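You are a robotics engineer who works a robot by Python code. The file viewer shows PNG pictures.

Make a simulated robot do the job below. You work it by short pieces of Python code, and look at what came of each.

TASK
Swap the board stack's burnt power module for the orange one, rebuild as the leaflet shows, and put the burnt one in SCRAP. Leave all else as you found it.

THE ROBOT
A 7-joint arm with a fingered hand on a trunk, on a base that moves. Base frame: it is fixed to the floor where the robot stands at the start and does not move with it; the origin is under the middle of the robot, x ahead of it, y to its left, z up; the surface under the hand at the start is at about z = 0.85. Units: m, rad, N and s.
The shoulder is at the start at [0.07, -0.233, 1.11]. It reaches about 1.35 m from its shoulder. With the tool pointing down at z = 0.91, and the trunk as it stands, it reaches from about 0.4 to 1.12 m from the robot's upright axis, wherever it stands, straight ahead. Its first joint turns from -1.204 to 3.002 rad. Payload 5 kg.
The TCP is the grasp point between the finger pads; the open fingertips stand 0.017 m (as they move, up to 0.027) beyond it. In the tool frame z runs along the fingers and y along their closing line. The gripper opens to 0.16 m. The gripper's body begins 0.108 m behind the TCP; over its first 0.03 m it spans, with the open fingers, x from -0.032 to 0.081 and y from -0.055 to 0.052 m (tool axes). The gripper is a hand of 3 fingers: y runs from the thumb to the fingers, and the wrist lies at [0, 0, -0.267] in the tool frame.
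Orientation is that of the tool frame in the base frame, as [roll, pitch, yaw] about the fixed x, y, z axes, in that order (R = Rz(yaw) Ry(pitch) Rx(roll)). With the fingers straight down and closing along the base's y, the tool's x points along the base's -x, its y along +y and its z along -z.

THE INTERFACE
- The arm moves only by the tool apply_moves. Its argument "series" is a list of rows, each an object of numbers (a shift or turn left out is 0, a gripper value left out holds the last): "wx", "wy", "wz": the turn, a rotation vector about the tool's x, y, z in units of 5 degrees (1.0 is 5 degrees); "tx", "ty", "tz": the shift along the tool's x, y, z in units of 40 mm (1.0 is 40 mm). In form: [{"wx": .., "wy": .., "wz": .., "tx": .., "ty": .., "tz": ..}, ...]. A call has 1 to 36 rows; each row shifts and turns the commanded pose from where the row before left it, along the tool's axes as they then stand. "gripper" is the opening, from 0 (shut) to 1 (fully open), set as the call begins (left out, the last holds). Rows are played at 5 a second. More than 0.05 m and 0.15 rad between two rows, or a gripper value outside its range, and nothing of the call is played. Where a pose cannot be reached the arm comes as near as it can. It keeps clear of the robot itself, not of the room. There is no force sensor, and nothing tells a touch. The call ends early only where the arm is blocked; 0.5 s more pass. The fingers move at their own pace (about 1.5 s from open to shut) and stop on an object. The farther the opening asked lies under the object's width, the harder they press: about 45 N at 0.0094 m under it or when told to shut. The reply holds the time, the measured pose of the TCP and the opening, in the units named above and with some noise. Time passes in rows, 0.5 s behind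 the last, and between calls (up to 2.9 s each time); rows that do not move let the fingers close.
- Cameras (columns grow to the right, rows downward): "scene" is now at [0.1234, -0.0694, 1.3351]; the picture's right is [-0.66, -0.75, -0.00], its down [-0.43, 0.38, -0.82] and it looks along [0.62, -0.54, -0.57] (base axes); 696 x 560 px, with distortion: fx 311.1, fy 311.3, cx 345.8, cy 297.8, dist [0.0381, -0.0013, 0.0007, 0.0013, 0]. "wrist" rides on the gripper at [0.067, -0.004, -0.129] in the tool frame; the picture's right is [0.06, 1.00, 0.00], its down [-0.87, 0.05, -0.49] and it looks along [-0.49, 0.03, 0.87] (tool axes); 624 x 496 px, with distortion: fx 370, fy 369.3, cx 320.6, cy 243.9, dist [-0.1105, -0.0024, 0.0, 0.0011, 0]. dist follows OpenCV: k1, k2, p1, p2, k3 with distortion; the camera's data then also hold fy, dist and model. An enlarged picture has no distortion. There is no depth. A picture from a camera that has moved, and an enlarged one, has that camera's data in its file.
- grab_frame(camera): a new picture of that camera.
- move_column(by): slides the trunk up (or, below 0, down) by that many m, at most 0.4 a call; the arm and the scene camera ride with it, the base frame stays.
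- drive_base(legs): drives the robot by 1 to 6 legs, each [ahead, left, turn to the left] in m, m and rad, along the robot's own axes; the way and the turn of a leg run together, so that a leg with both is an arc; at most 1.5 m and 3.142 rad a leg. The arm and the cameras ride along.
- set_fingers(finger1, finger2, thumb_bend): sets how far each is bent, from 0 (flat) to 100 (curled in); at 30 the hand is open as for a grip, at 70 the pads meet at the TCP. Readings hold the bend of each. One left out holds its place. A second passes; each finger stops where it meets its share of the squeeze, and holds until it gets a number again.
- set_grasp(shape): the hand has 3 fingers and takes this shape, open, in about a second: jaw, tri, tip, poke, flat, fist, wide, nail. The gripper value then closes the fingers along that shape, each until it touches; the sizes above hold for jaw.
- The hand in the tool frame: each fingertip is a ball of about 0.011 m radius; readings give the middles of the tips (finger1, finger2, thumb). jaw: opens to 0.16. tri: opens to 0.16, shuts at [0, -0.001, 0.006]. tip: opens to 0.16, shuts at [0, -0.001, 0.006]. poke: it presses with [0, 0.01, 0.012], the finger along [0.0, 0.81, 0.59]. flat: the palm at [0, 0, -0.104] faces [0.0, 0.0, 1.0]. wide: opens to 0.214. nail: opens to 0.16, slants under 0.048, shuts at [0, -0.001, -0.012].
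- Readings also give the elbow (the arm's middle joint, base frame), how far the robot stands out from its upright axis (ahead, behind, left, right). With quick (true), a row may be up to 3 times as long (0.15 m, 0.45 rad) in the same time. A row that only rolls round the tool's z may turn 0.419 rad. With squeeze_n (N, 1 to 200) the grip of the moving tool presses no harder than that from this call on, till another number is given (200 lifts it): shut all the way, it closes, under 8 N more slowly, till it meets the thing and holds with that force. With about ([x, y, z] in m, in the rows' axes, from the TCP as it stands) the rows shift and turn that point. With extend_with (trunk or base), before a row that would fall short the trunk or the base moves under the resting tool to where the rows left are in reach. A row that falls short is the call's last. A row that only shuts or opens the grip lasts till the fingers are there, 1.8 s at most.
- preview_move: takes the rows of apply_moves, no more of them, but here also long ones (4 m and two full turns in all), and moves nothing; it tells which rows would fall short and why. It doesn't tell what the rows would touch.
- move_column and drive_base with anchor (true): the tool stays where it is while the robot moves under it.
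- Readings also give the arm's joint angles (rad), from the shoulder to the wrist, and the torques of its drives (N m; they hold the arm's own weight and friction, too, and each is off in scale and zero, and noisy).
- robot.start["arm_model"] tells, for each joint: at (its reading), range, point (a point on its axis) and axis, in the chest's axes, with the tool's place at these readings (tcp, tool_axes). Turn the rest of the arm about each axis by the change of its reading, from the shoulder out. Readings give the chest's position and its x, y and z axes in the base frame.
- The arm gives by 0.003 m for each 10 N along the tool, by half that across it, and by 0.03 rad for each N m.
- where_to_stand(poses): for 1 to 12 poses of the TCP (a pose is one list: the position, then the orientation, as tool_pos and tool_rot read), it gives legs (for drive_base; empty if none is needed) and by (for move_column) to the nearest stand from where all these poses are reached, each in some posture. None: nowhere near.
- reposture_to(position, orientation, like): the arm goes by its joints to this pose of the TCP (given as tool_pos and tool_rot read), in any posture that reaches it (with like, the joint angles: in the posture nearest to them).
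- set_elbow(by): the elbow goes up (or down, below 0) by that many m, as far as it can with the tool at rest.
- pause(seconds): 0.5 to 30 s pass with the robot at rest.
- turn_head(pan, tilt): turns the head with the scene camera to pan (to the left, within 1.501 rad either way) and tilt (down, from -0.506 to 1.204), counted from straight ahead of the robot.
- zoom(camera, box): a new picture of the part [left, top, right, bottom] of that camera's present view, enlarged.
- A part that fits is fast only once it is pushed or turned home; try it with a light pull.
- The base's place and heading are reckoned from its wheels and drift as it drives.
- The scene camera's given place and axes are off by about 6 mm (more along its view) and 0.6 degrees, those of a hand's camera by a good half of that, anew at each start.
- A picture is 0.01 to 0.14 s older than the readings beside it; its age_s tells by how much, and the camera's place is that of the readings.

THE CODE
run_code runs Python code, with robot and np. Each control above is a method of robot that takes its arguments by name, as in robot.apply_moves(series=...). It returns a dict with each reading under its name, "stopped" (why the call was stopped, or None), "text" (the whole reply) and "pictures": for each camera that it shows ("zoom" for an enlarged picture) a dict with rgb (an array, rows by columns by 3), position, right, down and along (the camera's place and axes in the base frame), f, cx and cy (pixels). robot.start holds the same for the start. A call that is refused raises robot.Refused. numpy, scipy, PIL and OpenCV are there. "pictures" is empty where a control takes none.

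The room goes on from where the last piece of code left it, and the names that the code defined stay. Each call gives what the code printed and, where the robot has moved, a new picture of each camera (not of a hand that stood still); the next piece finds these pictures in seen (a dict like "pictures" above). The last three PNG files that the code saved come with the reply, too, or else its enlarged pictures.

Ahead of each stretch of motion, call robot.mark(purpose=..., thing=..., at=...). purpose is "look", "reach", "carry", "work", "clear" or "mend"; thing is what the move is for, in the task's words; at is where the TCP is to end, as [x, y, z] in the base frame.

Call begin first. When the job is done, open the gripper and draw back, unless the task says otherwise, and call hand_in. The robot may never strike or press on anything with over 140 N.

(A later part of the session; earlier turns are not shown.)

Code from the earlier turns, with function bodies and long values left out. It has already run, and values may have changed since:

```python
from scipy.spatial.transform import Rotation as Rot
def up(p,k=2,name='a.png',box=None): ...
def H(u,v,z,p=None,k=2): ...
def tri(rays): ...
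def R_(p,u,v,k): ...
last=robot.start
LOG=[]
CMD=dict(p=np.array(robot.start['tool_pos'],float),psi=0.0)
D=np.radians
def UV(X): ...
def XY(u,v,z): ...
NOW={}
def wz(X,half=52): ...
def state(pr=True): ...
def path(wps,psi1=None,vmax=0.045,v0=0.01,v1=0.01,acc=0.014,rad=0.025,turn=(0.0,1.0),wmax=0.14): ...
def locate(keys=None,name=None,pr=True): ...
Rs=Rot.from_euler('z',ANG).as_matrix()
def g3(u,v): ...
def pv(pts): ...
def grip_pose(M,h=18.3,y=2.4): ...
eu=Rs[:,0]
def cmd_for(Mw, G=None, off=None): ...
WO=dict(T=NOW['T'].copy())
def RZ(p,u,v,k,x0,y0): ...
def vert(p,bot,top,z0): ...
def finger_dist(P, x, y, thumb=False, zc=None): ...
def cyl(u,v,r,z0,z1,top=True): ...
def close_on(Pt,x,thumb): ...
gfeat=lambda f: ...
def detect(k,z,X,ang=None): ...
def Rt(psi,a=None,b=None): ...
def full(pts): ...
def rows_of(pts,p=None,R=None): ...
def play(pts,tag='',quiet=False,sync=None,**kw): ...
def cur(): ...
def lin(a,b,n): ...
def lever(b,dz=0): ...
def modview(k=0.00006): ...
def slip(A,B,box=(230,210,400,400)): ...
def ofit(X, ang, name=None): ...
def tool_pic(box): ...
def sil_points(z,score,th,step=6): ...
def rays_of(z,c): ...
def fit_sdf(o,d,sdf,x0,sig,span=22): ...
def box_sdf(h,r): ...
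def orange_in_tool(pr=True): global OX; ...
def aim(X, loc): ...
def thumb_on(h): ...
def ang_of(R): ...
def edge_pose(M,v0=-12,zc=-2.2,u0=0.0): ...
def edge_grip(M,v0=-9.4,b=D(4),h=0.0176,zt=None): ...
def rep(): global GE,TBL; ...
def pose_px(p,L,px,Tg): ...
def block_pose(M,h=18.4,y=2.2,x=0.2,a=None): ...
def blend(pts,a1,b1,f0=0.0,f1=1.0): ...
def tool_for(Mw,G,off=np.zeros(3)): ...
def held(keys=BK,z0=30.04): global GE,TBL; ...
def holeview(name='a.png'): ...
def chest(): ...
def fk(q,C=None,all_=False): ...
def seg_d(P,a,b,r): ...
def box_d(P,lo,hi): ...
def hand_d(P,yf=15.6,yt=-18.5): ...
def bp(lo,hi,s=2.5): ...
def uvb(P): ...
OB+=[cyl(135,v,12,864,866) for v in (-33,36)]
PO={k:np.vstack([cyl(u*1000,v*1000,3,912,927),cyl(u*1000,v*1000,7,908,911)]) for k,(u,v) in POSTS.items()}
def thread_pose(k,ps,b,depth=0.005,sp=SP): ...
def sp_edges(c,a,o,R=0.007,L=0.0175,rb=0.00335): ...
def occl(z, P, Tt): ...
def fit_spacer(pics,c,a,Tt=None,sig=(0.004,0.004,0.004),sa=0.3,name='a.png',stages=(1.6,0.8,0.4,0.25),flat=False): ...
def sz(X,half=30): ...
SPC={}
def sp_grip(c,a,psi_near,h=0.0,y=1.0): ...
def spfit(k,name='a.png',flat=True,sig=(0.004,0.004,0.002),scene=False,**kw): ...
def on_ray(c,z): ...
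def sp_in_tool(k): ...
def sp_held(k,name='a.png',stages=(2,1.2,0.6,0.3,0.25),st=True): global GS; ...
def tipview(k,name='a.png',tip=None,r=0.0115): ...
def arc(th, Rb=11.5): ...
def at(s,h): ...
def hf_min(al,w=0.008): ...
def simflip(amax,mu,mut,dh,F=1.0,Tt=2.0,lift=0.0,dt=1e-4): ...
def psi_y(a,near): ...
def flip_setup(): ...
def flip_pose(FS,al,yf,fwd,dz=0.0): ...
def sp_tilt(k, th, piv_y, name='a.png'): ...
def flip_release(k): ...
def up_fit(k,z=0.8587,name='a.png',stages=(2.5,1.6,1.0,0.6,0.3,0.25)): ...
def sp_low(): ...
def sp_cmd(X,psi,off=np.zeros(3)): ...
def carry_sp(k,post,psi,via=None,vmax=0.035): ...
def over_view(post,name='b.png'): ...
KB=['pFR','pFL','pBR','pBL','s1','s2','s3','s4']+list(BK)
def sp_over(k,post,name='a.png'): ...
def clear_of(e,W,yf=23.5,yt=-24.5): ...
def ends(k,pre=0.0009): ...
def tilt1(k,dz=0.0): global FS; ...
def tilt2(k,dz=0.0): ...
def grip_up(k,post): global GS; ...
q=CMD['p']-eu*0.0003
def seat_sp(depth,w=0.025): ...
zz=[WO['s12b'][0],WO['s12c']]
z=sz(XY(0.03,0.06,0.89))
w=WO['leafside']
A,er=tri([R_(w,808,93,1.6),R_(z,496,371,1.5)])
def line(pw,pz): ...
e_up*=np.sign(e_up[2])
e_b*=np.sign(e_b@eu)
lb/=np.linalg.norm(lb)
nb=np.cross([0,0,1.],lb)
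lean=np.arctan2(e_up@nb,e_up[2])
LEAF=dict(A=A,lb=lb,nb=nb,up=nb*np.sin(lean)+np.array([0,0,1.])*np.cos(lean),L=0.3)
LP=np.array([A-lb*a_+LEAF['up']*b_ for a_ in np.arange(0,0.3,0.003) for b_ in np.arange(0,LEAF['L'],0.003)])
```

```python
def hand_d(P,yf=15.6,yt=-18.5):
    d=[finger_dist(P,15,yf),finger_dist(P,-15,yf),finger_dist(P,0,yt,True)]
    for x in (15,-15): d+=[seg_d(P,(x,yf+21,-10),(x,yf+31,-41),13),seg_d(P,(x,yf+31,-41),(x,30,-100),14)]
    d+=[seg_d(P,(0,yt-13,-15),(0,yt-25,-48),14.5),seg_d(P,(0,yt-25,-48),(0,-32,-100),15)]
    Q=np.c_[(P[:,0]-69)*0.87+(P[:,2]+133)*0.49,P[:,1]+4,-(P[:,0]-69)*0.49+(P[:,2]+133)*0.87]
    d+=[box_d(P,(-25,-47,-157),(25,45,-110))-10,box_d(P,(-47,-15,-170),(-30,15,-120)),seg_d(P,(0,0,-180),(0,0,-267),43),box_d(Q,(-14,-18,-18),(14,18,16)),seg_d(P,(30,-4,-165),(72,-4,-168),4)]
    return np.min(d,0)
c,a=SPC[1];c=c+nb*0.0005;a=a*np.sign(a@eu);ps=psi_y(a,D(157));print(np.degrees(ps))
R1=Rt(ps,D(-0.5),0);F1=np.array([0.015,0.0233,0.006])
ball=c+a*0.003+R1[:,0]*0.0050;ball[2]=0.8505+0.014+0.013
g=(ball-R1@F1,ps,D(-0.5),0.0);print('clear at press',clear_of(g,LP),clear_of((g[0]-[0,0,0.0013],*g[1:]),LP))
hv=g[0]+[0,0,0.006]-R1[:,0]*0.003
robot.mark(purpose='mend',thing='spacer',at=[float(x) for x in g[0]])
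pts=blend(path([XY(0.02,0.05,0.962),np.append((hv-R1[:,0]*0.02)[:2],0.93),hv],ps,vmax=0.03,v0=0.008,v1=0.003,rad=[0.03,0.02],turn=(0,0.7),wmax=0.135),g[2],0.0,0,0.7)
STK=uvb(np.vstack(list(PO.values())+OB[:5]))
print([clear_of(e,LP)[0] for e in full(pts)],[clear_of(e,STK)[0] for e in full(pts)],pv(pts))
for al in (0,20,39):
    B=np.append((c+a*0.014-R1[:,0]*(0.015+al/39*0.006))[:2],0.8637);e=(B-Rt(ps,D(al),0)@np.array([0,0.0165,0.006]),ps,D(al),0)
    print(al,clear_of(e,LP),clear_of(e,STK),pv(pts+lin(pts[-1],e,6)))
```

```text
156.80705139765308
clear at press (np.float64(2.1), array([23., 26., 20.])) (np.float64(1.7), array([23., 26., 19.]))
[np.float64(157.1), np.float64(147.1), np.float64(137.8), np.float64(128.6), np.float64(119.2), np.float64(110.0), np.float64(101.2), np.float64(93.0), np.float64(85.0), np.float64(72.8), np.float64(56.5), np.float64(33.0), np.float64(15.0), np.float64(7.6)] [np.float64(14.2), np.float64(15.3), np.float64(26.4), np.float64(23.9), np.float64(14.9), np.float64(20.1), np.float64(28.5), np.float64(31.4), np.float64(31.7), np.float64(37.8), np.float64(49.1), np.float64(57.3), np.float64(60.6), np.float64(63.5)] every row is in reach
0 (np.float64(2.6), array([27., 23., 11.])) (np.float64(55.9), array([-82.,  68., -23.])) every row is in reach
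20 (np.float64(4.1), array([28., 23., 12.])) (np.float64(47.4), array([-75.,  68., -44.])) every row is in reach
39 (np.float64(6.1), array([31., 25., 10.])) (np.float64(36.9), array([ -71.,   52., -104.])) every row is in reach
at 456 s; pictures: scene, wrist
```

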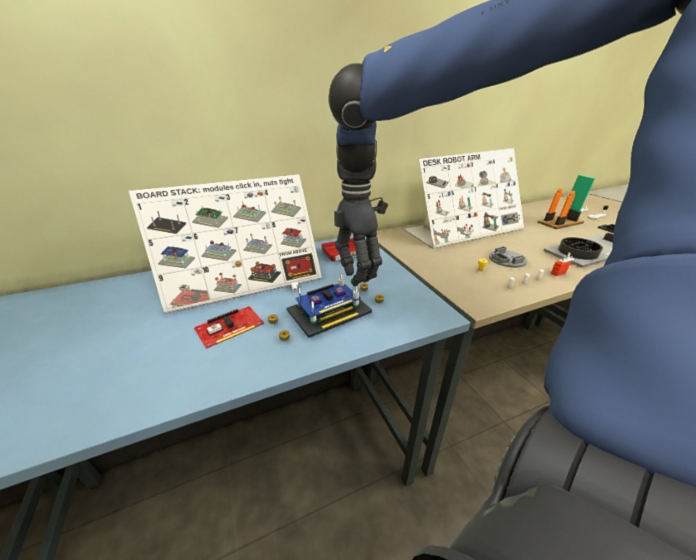

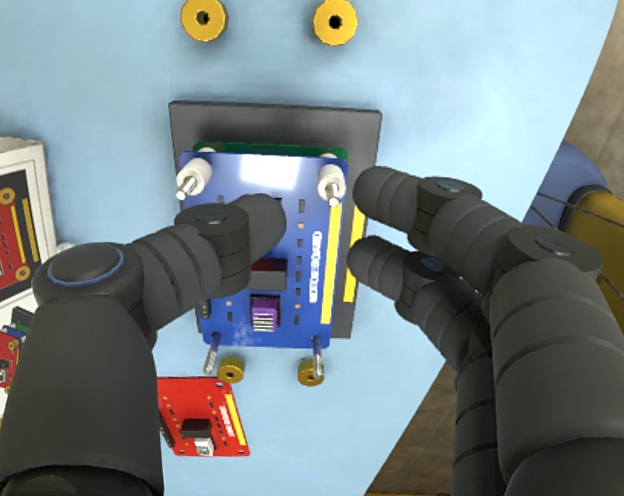

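```python
play(pts,'to S1')
state();locate(KB)
SPC[1]=(c,a);spfit(1,stages=(2,1.2,0.6,0.3,0.25),sig=(0.003,0.003,0.001));spfit(2,'c.png',stages=(2,1.2,0.6,0.3,0.25),sig=(0.003,0.003,0.001))
up(sz(SPC[1][0]+[0,0,0.05]),1.5,'b.png')
```

```text
t 459.6 cmd [ 0.7931 -0.4253  0.8893] 156.8 w 0.0256 tips [[15.1, 23.4, 6.3], [-15.3, 23.3, 5.1], [-0.2, -23.7, 5.1]] j [-0.789, 2.449, 0.578, 1.698, -1.082, 0.51, -1.899]
  TCP [ 0.795  -0.4256  0.8901] off [ 1.9 -0.4  0.8  1.6  0.3 -1.9]
  feats b2 b3 c21 (0 dropped) max 0.05 shift [ 0.6345 -0.0966  0.2328  0.2554  0.8139  0.9701] {'r': [-0.6, -0.8, 0.2], 'b': [0.1, -0.2, 0.8], 'g': [0.1, -0.2, 2.7]}
  TCP [ 0.7957 -0.4257  0.8904] off [ 2.5 -0.5  1.1  1.8  1.1 -0.9]
  spacer uvz [-24.94 155.69 856.81] axis [ 0.969 -0.247  0.   ] inliers 0.76
  in tool [11.19 19.47 33.67] axis [0.004 1.    0.007]
  spacer uvz [-30.79 141.24 857.55] axis [0.264 0.964 0.   ] inliers 0.97
  in tool [-4.27 17.44 32.94] axis [ 1.     0.014 -0.002]
at 460 s; pictures: scene, wrist, a.png, c.png, b.png
```

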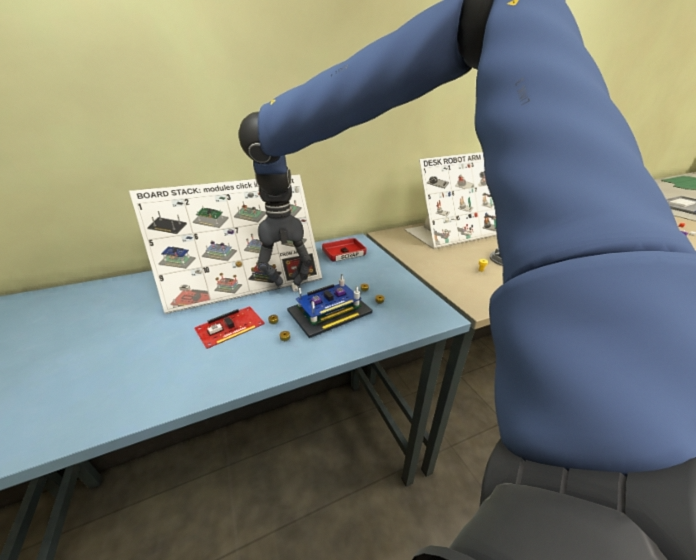

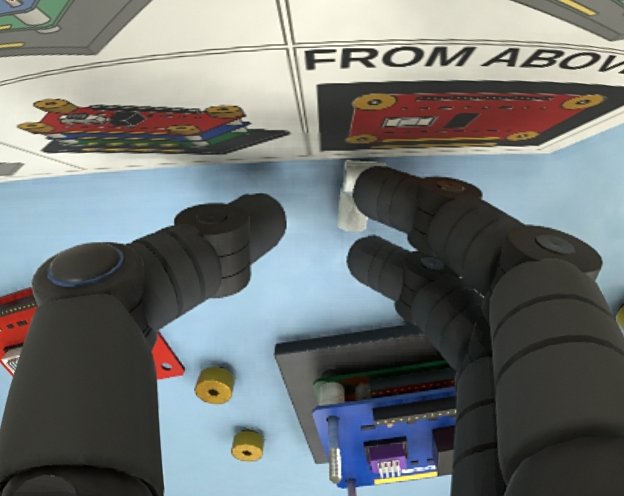

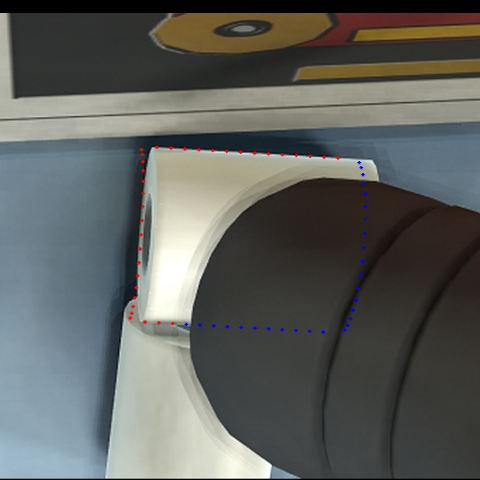

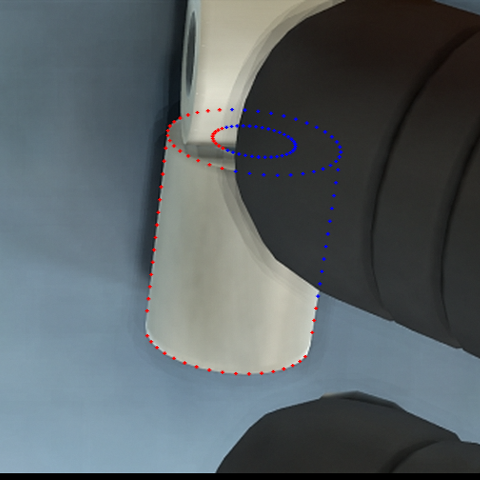

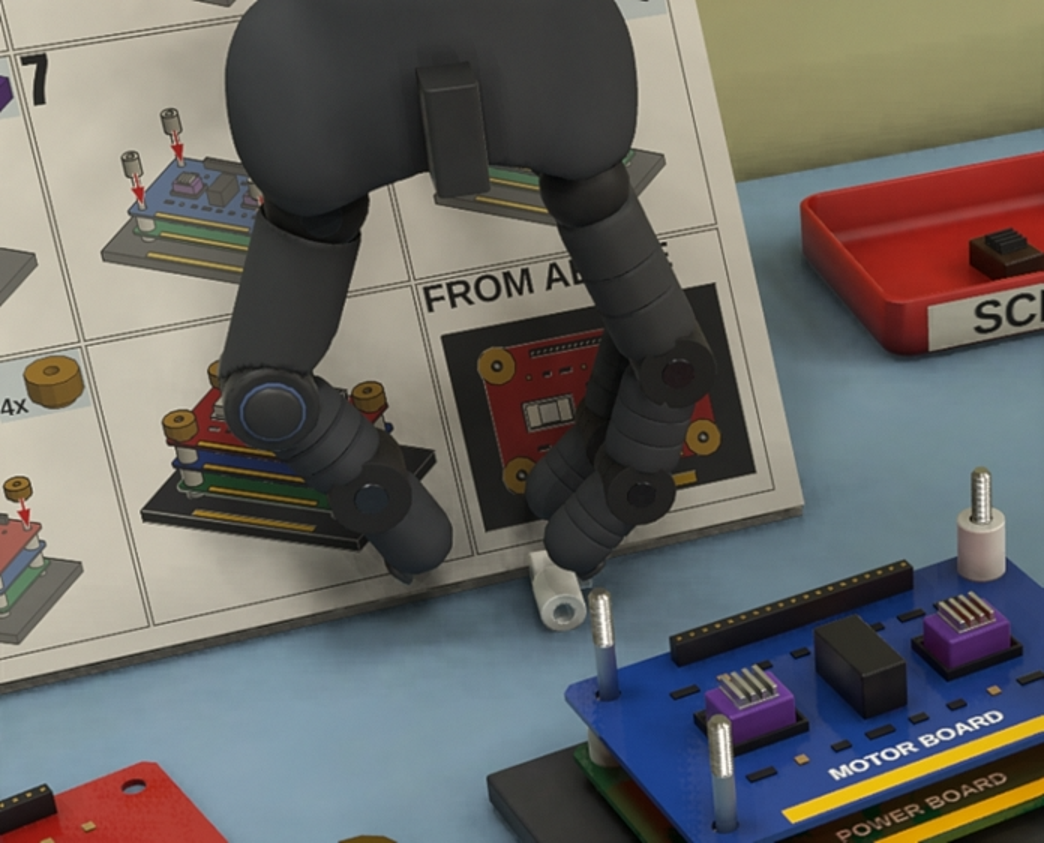

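```python
Rn=Rt(CMD['psi'],0,0);p1=CMD['p']+Rn[:,0]*0.0016-[0,0,0.009];ps=CMD['psi']
pts=[(CMD['p']*0.4+p1*0.6+Rn[:,0]*0.0005,ps),(p1,ps),(p1-Rn[:,0]*0.001,ps)]+[(p1-Rn[:,0]*d,ps) for d in (0.004,0.009,0.014,0.019,0.024,0.028)]+[(p1-Rn[:,0]*0.0295+[0,0,0.002],ps),(p1-Rn[:,0]*0.027+Rn[:,1]*0.004+[0,0,0.007],ps),(p1-Rn[:,0]*0.018+Rn[:,1]*0.012+[0,0,0.009],ps)]
play(pts,'roll S1',sync=False)
state();locate(KB)
up(wz(SPC[1][0]-Rn[:,0]*0.015,100),1.5,'a.png')
```

```text
t 462.4 cmd [ 0.7733 -0.4298  0.8893] 156.8 w 0.0252 tips [[15.9, 23.2, 7.1], [-15.3, 23.3, 5.1], [-0.2, -23.7, 5.1]] j [-0.761, 2.419, 0.574, 1.749, -1.091, 0.492, -1.885]
  TCP [ 0.7733 -0.428   0.8911] off [-0.   1.8  1.8  4.7 -0.7 -2.2]
  feats b2 b3 c6 c7 (0 dropped) max 0.06 shift [ 0.3564 -0.0268 -0.1753 -0.1641  0.234   0.075 ] {'r': [-0.6, -0.8, 0.2], 'b': [0.1, -0.2, 0.8], 'g': [0.1, -0.2, 2.7]}
  TCP [ 0.7737 -0.428   0.891 ] off [ 0.3  1.8  1.7  4.5 -0.5 -2.1]
at 462 s; pictures: scene, wrist, a.png
```

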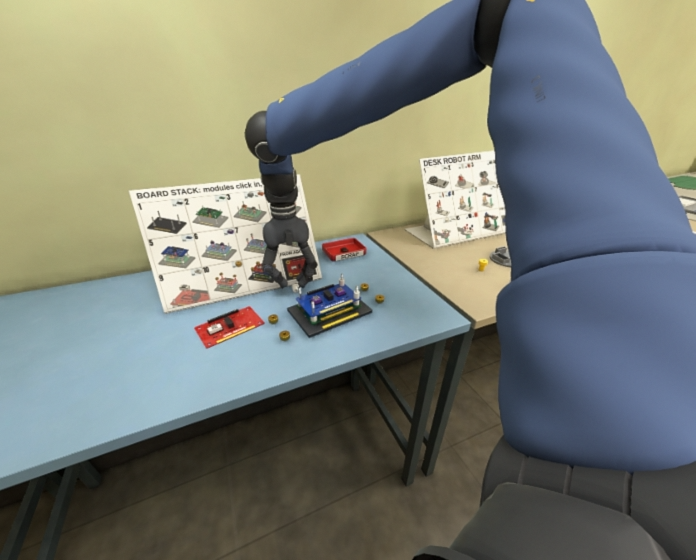

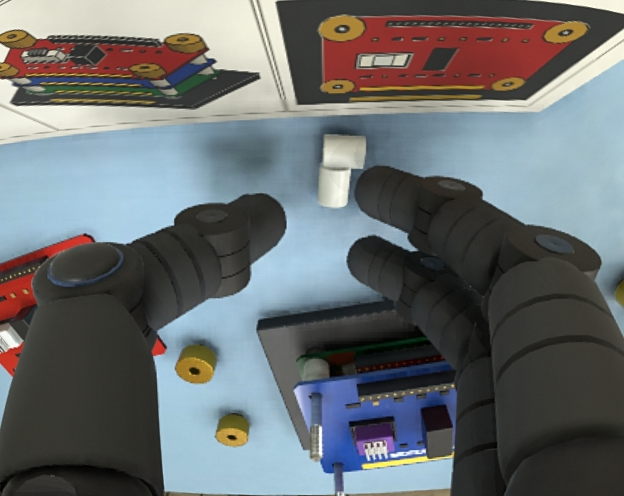

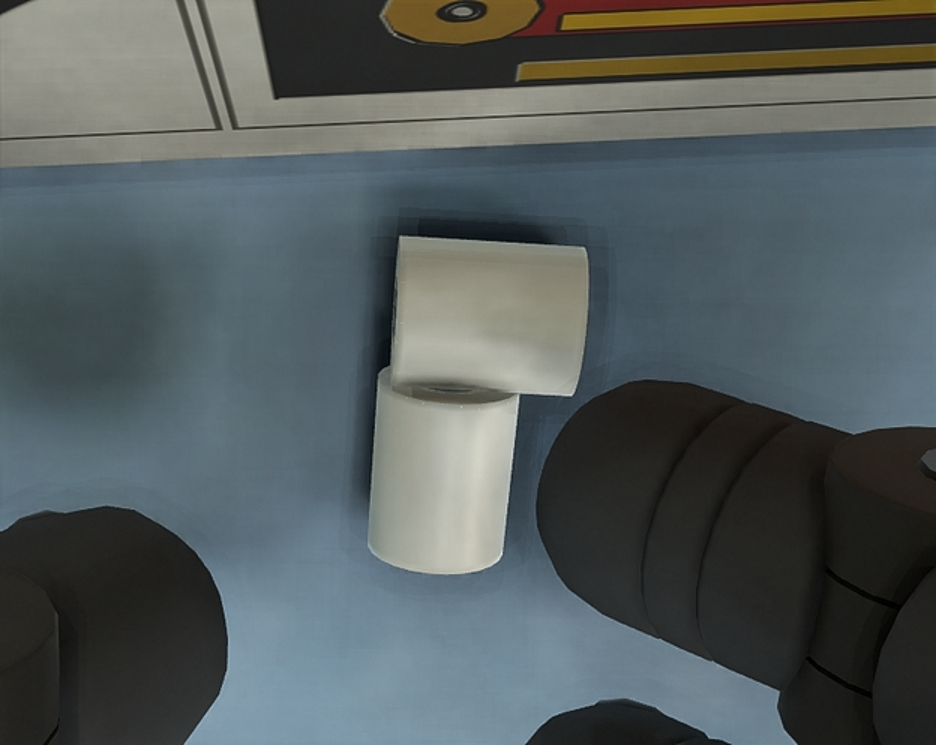

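```python
w=wz(SPC[1][0]-Rn[:,0]*0.015,100)
SPC[1]=(H(490,312,0.8575,w,1.5),SPC[1][1]);SPC[2]=(H(443,468,0.8575,w,1.5),SPC[2][1])
spfit(1,stages=(2,1.2,0.6,0.3,0.25),sig=(0.003,0.003,0.001));spfit(2,'c.png',stages=(2,1.2,0.6,0.3,0.25),sig=(0.003,0.003,0.001))
E=H(480,148,0.8558,w,1.5);print('leaflet edge now',-(E-LEAF['A'])@nb*1000)
for k in (1,2): print(k,'in front of foot',-(SPC[k][0]-E)@nb*1000)
```

```text
spacer uvz [-25.71 147.37 857.45] axis [ 0.97  -0.244  0.   ] inliers 0.87
  in tool [22.26 10.09 33.52] axis [0.008 1.    0.004]
  spacer uvz [-32.4  133.23 856.78] axis [0.25  0.968 0.   ] inliers 0.87
  in tool [ 6.89  7.18 34.2 ] axis [ 1.    -0.002 -0.001]
leaflet edge now 0.6776207495103331
1 in front of foot 15.23024210755196
2 in front of foot 30.18953966690777
at 462 s; pictures: a.png, c.png
```

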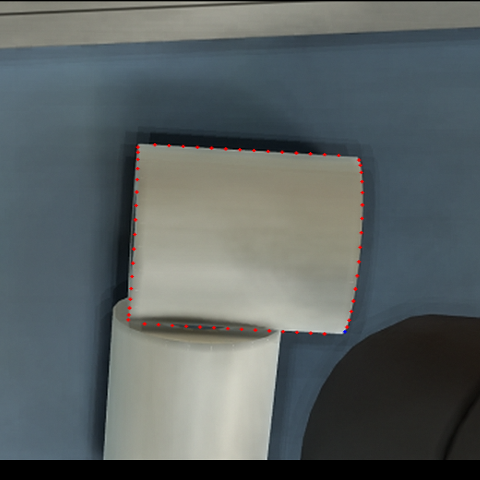

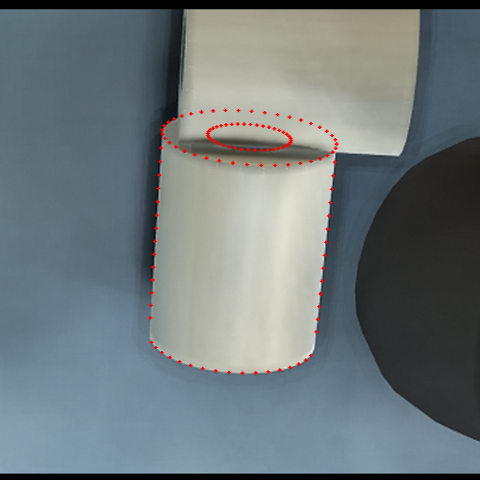

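```python
p1=aim(SPC[1][0],(9.3,20.4,33.3-7.7-1.9));ps=CMD['psi'];p0=CMD['p'].copy()
pts=[(p0*0.55+p1*0.45+[0,0,0.004],ps),(p0*0.1+p1*0.9+[0,0,0.005],ps),(p1+[0,0,0.002],ps),(p1,ps),(p1-Rn[:,0]*0.001,ps)]+[(p1-Rn[:,0]*d,ps) for d in (0.004,0.009,0.014,0.019,0.024,0.028)]+[(p1-Rn[:,0]*0.0295+[0,0,0.002],ps),(p1-Rn[:,0]*0.026+Rn[:,1]*0.004+[0,0,0.007],ps),(p1-Rn[:,0]*0.014+Rn[:,1]*0.012+[0,0,0.009],ps),(p1-Rn[:,0]*0.004+Rn[:,1]*0.016+[0,0,0.009],ps)]
print(min(clear_of(e,LP)[0] for e in full(pts)))
play(pts,'roll S1 again',sync=False)
state();locate(KB)
w=wz(SPC[1][0]-Rn[:,0]*0.015,100);up(w,1.5,'a.png')
```

```text
5.6
t 465.9 cmd [ 0.7793 -0.4387  0.8884] 156.8 w 0.025 tips [[15.9, 23.2, 7.1], [-15.3, 23.3, 5.1], [-0.2, -23.7, 5.1]] j [-0.77, 2.419, 0.564, 1.726, -1.086, 0.494, -1.906]
  TCP [ 0.7805 -0.4382  0.8886] off [ 1.2  0.4  0.1  4.2 -0.3 -2.4]
  feats b2 c21 (0 dropped) max 0.02 shift [ 0.647  -0.1482 -0.1555  0.0972  0.2171  1.0598] {'r': [-0.6, -0.8, 0.2], 'b': [0.1, -0.2, 0.8], 'g': [0.1, -0.2, 2.7]}
  TCP [ 0.7811 -0.4384  0.8884] off [ 1.8  0.3 -0.   4.3 -0.  -1.4]
at 466 s; pictures: scene, wrist, a.png
```

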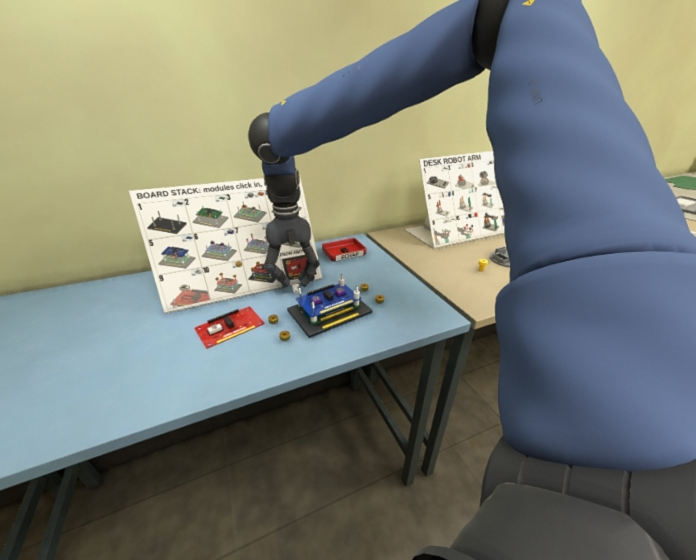

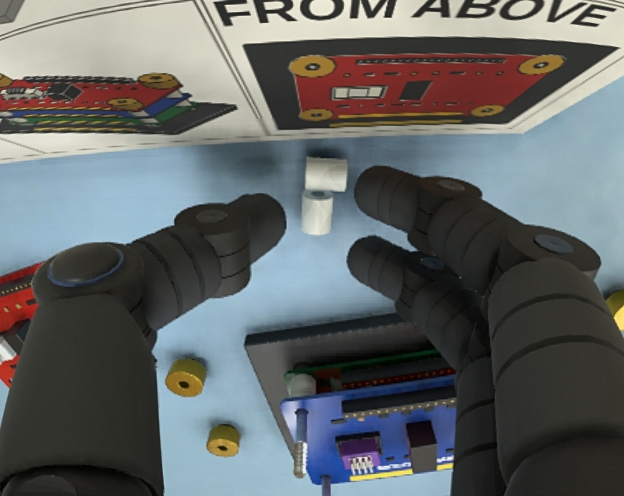

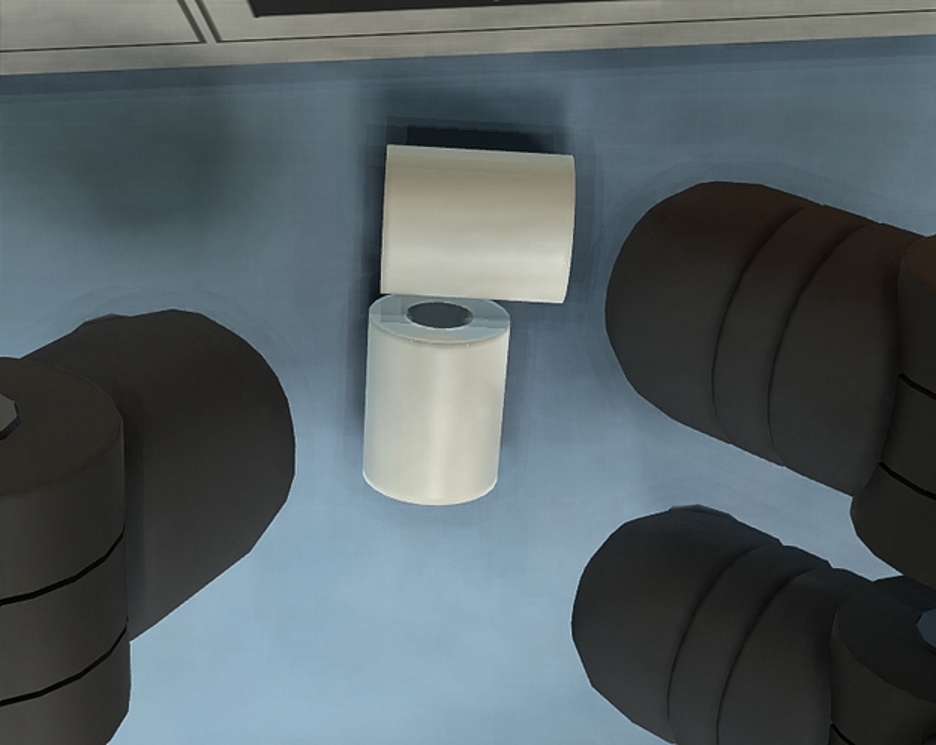

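```python
SPC[1]=(H(478,223,0.8575,w,1.5),SPC[1][1]);SPC[2]=(H(436,398,0.8575,w,1.5),SPC[2][1])
spfit(1,stages=(2,1.2,0.6,0.3,0.25),sig=(0.003,0.003,0.001));spfit(2,'c.png',stages=(2,1.2,0.6,0.3,0.25),sig=(0.003,0.003,0.001))
E=H(480,55,0.8558,w,1.5);print('leaflet edge now',-(E-LEAF['A'])@nb*1000)
for k in (1,2): print(k,'in front of foot',-(SPC[k][0]-E)@nb*1000)
```

```text
spacer uvz [-25.9  148.35 857.41] axis [ 0.969 -0.245  0.   ] inliers 1.00
  in tool [12.2   3.12 30.98] axis [0.006 1.    0.005]
  spacer uvz [-33.18 131.38 857.29] axis [0.247 0.969 0.   ] inliers 0.98
  in tool [-6.06  0.34 31.12] axis [ 1.    -0.005 -0.002]
leaflet edge now -0.6685442759204001
1 in front of foot 15.628183611280592
2 in front of foot 33.47640961805001
at 466 s; pictures: a.png, c.png
```

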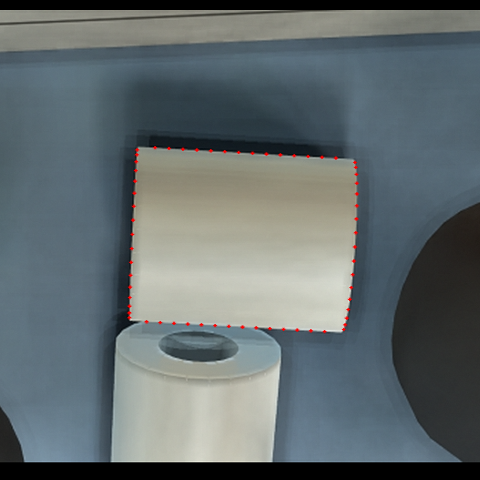

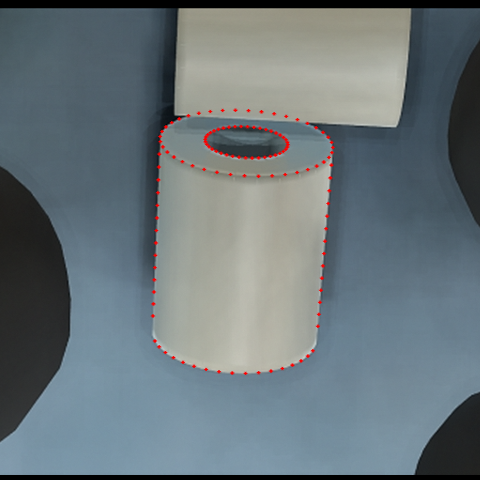

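```python
yf1=0.5*(last['fingertips'][0][1]+0.0233)*1000
p1=aim(SPC[1][0],(15-11.8,yf1-5.7,6+16.2));ps=CMD['psi'];p0=CMD['p'].copy()
pts=[(p0*0.5+p1*0.5+[0,0,0.0045],ps),(p1+[0,0,0.006],ps),(p1+[0,0,0.002],ps),(p1-Rn[:,0]*0.0005,ps)]+[(p1-Rn[:,0]*d,ps) for d in (0.003,0.007,0.011,0.014,0.015)]+[(p1-Rn[:,0]*0.014+[0,0,0.005],ps),(p1-Rn[:,0]*0.018+Rn[:,1]*0.007+[0,0,0.010],ps),(p1-Rn[:,0]*0.024+Rn[:,1]*0.015+[0,0,0.010],ps)]
print([clear_of((e[0]+NOW['off'],*e[1:]),LP)[0] for e in full(pts)])
play(pts,'push S1',sync=False)
state();locate(KB)
w=wz(SPC[1][0]-Rn[:,0]*0.02,100);up(w,1.5,'a.png')
```

```text
[np.float64(9.2), np.float64(3.4), np.float64(1.6), np.float64(1.0), np.float64(3.1), np.float64(6.2), np.float64(9.6), np.float64(12.2), np.float64(13.1), np.float64(14.6), np.float64(21.3), np.float64(27.2)]
t 468.6 cmd [ 0.7653 -0.4333  0.8895] 156.8 w 0.025 tips [[15.9, 23.2, 7.1], [-15.3, 23.3, 5.1], [-0.2, -23.7, 5.1]] j [-0.752, 2.403, 0.571, 1.77, -1.093, 0.478, -1.883]
  TCP [ 0.7664 -0.4319  0.889 ] off [ 1.1  1.5 -0.6  3.2 -3.  -3.5]
  feats b2 b3 c6 c7 (0 dropped) max 0.05 shift [-1.046  -0.0721  0.5845 -0.1679  0.3266  0.2368] {'r': [-0.6, -0.8, 0.2], 'b': [0.1, -0.2, 0.8], 'g': [0.1, -0.2, 2.7]}
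  TCP [ 0.7653 -0.4319  0.8895] off [ 0.   1.4  0.   3.  -2.7 -3.2]
at 469 s; pictures: scene, wrist, a.png
```

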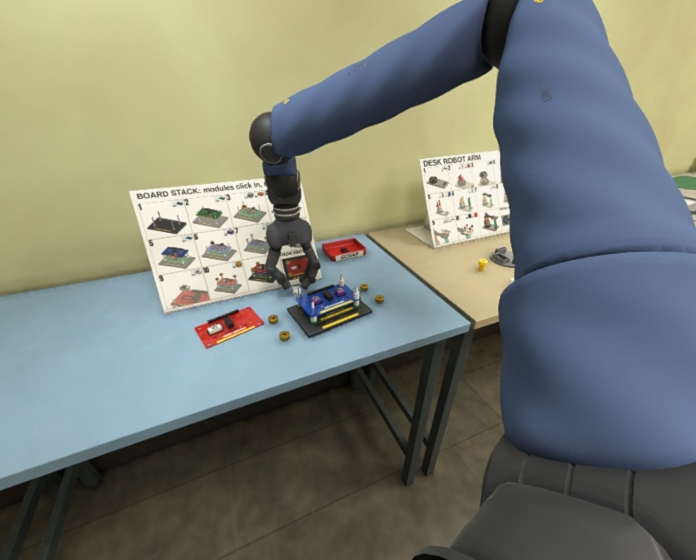

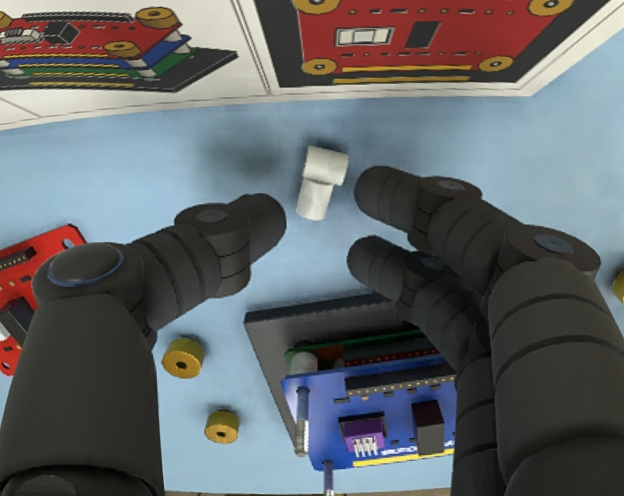

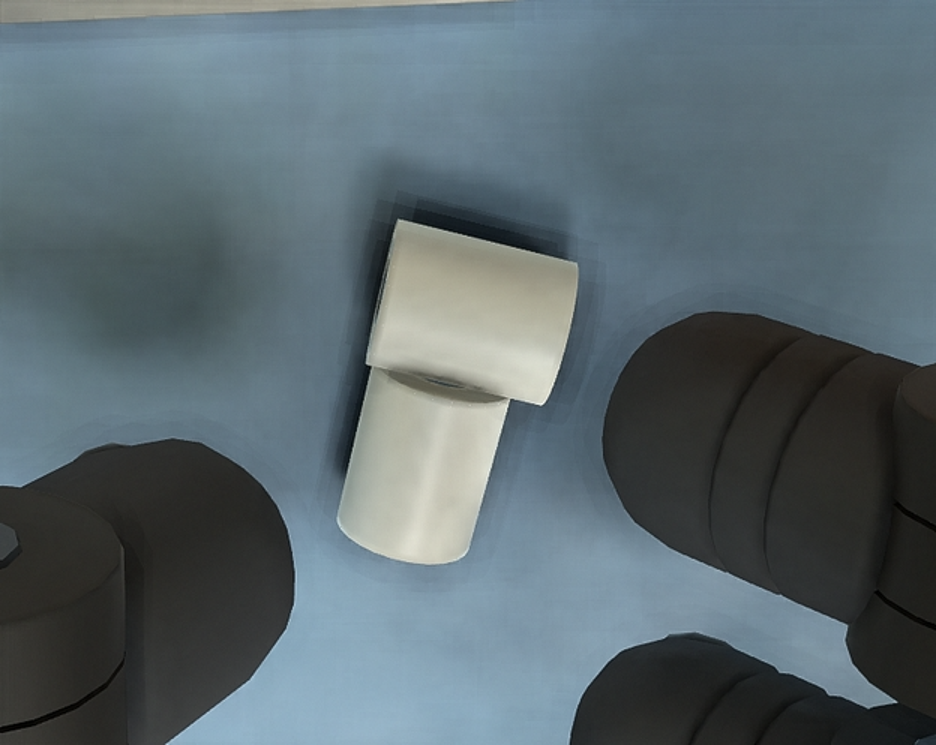

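```python
Rz=Rot.from_euler('z',-D(10)).as_matrix()
SPC[1]=(H(472,313,0.8575,w,1.5),Rz@SPC[1][1]);SPC[2]=(H(424,465,0.8575,w,1.5),Rz@SPC[2][1])
spfit(1,stages=(2,1.2,0.6,0.3,0.25),sig=(0.003,0.003,0.001));spfit(2,'c.png',stages=(2,1.2,0.6,0.3,0.25),sig=(0.003,0.003,0.001))
for k in (1,2): print(k,'in front of foot',-(SPC[k][0]-LEAF['A'])@nb*1000)
c,a=SPC[1];a=a*np.sign(a@eu);ps=psi_y(a,D(157));print(np.degrees(ps),'S2 rel',(Rt(ps,0,0).T@(SPC[2][0]-c)*1000).round(1))
for al in (0,20,39):
    B=np.append((c+a*(0.014+al/39*0.007))[:2],0.8637);e=(B-Rt(ps,D(al),0)@np.array([0,0.0165,0.006]),ps,D(al),0)
    print(al,clear_of(e,LP),clear_of(e,STK),pv(lin(cur(),e,6)))
```

```text
spacer uvz [-29.57 135.57 857.64] axis [ 0.908 -0.419  0.   ] inliers 0.85
  in tool [15.89  2.42 31.93] axis [ 0.176 -0.984 -0.004]
  spacer uvz [-36.79 122.12 857.2 ] axis [ 0.415  0.91  -0.   ] inliers 0.86
  in tool [ 1.05 -1.16 32.34] axis [0.985 0.171 0.002]
1 in front of foot 28.140058066532546
2 in front of foot 42.48955445560751
146.48977450255984 S2 rel [-15.2  -0.9   0.4]
0 (np.float64(10.7), array([34., 18., 14.])) (np.float64(43.9), array([-66.,  76., -23.])) every row is in reach
20 (np.float64(10.8), array([35., 20., 13.])) (np.float64(33.9), array([-59.,  72., -46.])) every row is in reach
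39 (np.float64(11.0), array([36., 22., 12.])) (np.float64(18.1), array([ -51.,   56., -107.])) every row is in reach
at 469 s; pictures: scene, wrist, a.png, c.png
```

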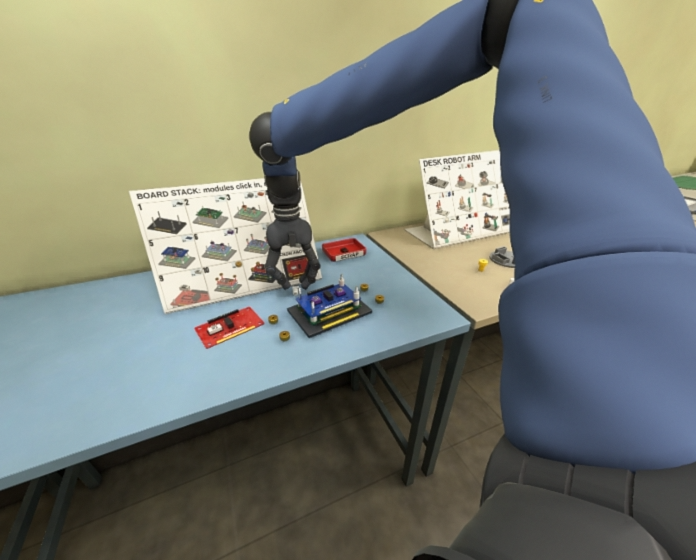

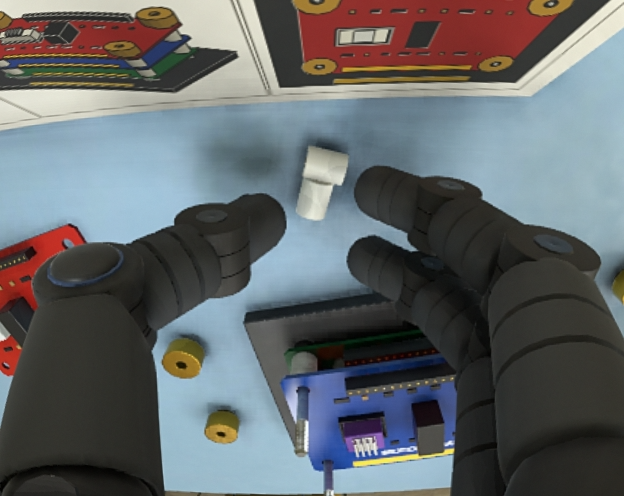

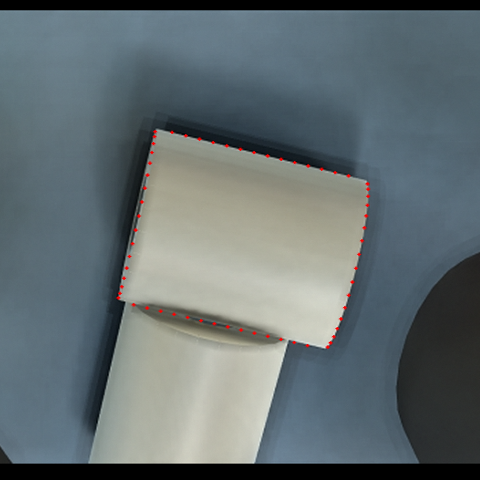

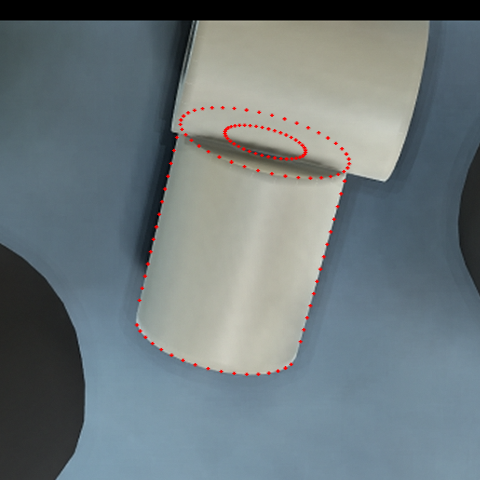

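```python
robot.mark(purpose='reach',thing='spacer',at=[float(x) for x in c+[0,0,0.011]])
R1=Rt(ps,D(-0.5),0);q=c-R1@np.array([0,0.0020,0.0134])-NOW['off']*0.7;p0=CMD['p'].copy();ps0=CMD['psi']
hi=np.append(q[:2],p0[2]-0.002)
pts=[(p0*0.55+hi*0.45,ps0*0.5+ps*0.5),(p0*0.08+hi*0.92,ps),(q+[0,0,0.012],ps),(q+[0,0,0.005],ps),(q+[0,0,0.001],ps),(q,ps)]
play(pts,'S1 down')
state();spfit(1,stages=(3,2,1.2,0.6,0.3,0.25))
```

```text
t 470.1 cmd [ 0.7801 -0.4398  0.871 ] 146.5 w 0.025 tips [[15.9, 23.2, 7.1], [-15.3, 23.3, 5.1], [-0.2, -23.7, 5.1]] j [-0.803, 2.403, 0.588, 1.724, -1.098, 0.466, -1.735]
  TCP [ 0.7814 -0.4392  0.872 ] off [ 1.4  0.6  0.9  0.4 -0.3  1.2]
  spacer uvz [-30.05 136.1  857.13] axis [ 0.908 -0.418  0.   ] inliers 0.98
  in tool [-1.06  1.76 14.86] axis [ 0.    -1.    -0.008]
at 470 s; pictures: scene, wrist, a.png
```

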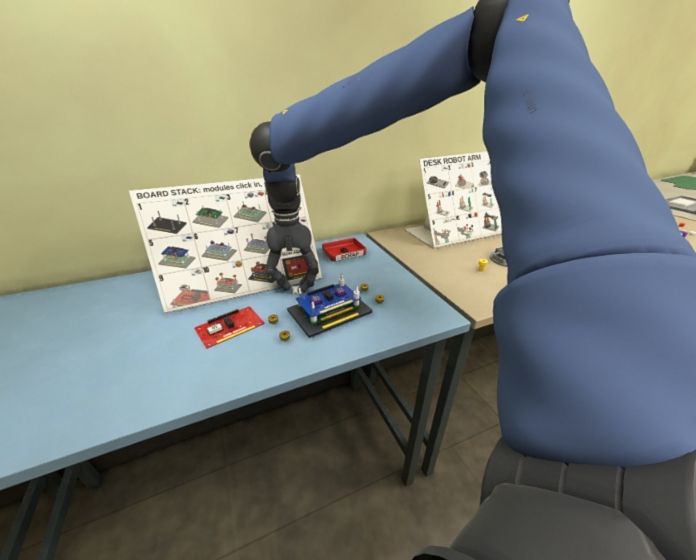

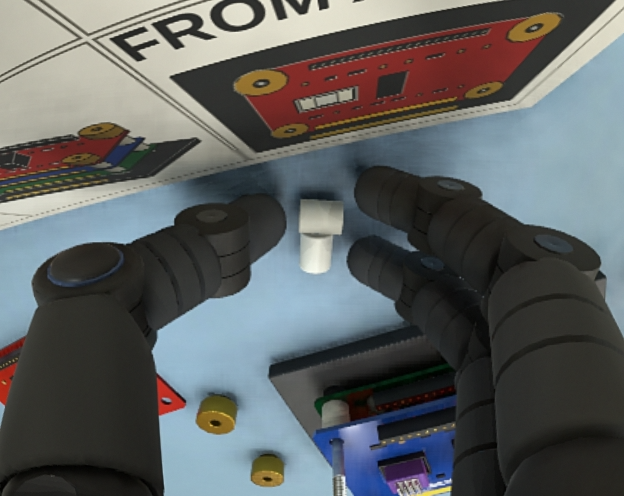

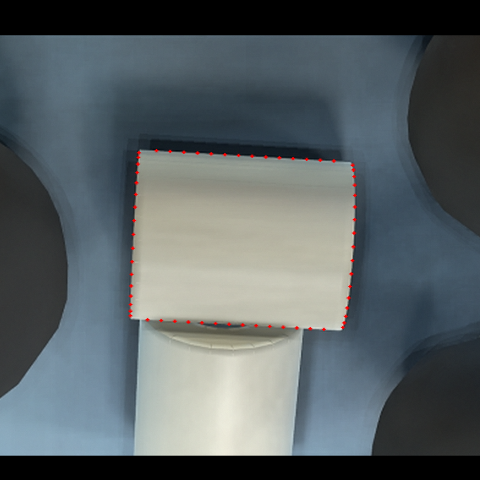

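```python
ends(1,pre=0.0005)
```

```text
t 471.4 cmd [ 0.7797 -0.4388  0.8666] 146.5 w 0.012 tips [[15.6, 14.1, 4.9], [-14.7, 16.0, 6.1], [-0.2, -16.2, 4.0]] j [-0.808, 2.405, 0.588, 1.724, -1.093, 0.463, -1.733]
  TCP [ 0.7825 -0.4396  0.869 ] off [ 2.7 -0.8  2.4  1.5 -1.1  1.7]
  spacer uvz [-27.32 136.49 857.91] axis [ 0.914 -0.403 -0.057] inliers 0.95
  in tool [-0.59  4.39 11.13] axis [0.016 0.998 0.064]
at 471 s; pictures: scene, wrist, a.png
```

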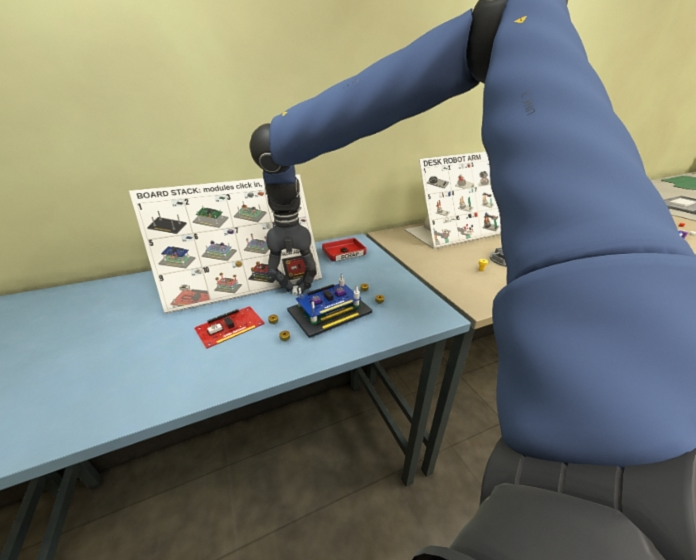

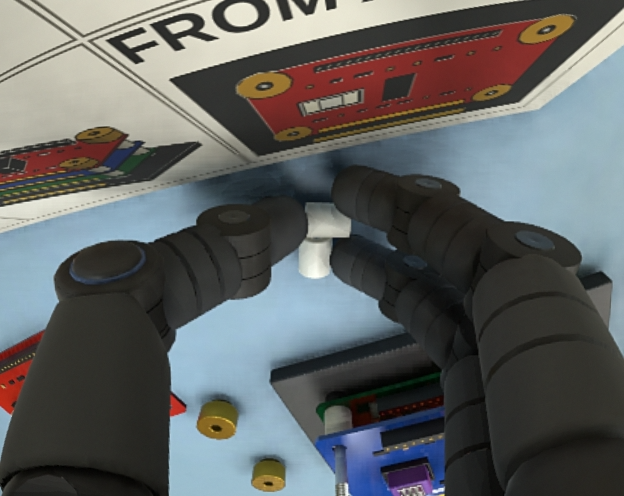

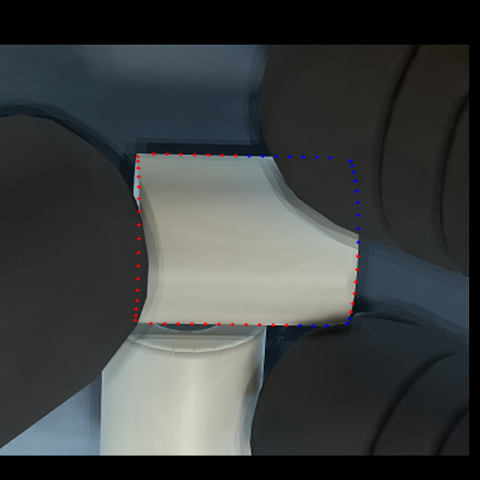

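```python
print(CMD,last['t'],[e['tag'] for e in LOG[-3:]],last['grip_width'],last['fingertips'])
state();spfit(1,flat=False,stages=(1.2,0.6,0.3,0.25))
```

```text
{'p': array([ 0.7797, -0.4388,  0.8666]), 'psi': np.float64(2.556728885573708), 'tilt': np.float64(-0.008726646259971648), 'roll': np.float64(0.0)} 471.4 ['push S1', 'S1 down', 'ends'] 0.012 [[0.0156, 0.0141, 0.0049], [-0.0147, 0.016, 0.0061], [-0.0002, -0.0162, 0.004]]
  TCP [ 0.7825 -0.4396  0.869 ] off [ 2.7 -0.8  2.4  1.5 -1.1  1.7]
  spacer uvz [-27.44 136.5  857.83] axis [ 0.908 -0.411 -0.079] inliers 0.93
  in tool [-0.63  4.28 11.21] axis [0.006 0.996 0.085]
at 471 s; pictures: a.png
```

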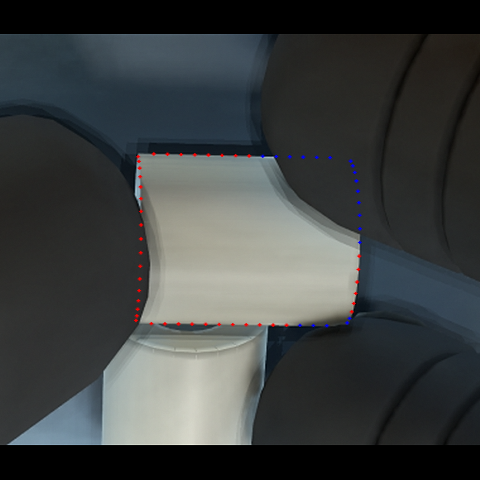

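```python
robot.mark(purpose='work',thing='spacer',at=[float(x) for x in CMD['p']+Rt(CMD['psi'],0,0)[:,1]*0.017+[0,0,0.006]])
tilt1(1)
```

```text
t 472.7 cmd [ 0.7768 -0.4432  0.8704] 146.5 w 0.0098 tips [[15.3, 15.8, 5.1], [-14.7, 16.0, 6.1], [-0.2, -17.3, 4.5]] j [-0.763, 2.189, 0.616, 1.798, -0.941, 0.428, -1.754]
  TCP [ 0.7773 -0.442   0.8716] off [ 0.5  1.3  1.2 -0.5  2.1  1.3]
  spacer uvz [-24.44 134.9  862.14] axis [ 0.944 -0.329  0.023] inliers 0.81
  in tool [2.21 5.36 8.3 ] axis [ 0.096  0.951 -0.295]
  tipped 1.3
at 473 s; pictures: scene, wrist, a.png
```

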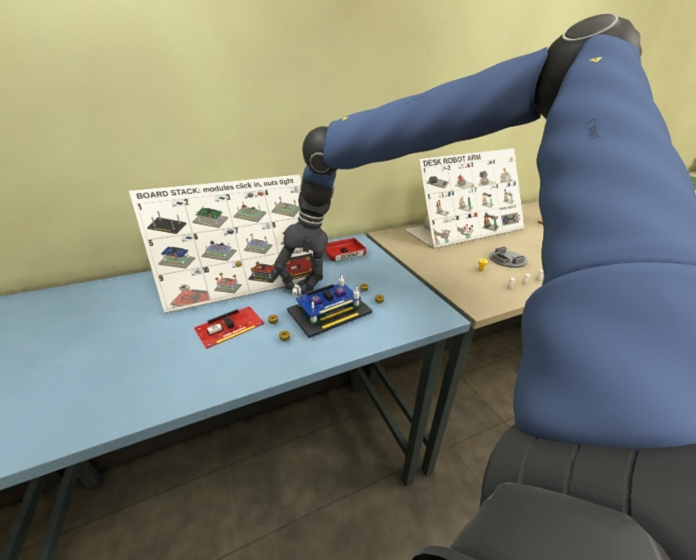

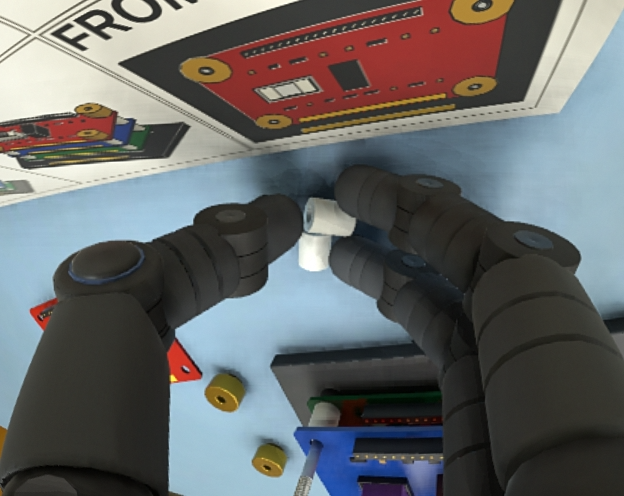

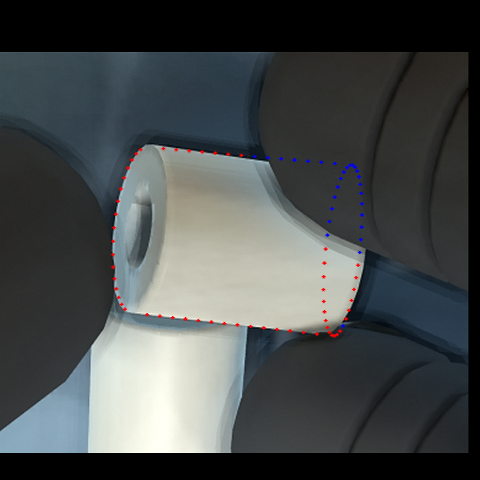

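```python
for th,py,nm in ((38,0.009,'a.png'),(55,0.010,'c.png')):
    sp_tilt(1,D(th),py,nm);print('  lowest point z',(SPC[1][0][2]-0.00875*abs(SPC[1][1][2])-0.007*np.sqrt(1-SPC[1][1][2]**2)).round(4))
up(sz(SPC[1][0],30),3,'b.png',box=(250,190,450,370))
```

```text
spacer uvz [-24.44 134.9  862.13] axis [ 0.944 -0.329  0.024] inliers 0.84
  in tool [2.21 5.37 8.31] axis [ 0.096  0.95  -0.296]
  tipped 1.4
  lowest point z 0.8549
  spacer uvz [-21.92 136.18 866.97] axis [ 0.355 -0.152 -0.923] inliers 0.62
  in tool [4.42 5.72 3.17] axis [0.012 0.624 0.781]
  tipped 67.3
  lowest point z 0.8562
at 473 s; pictures: a.png, c.png, b.png
```

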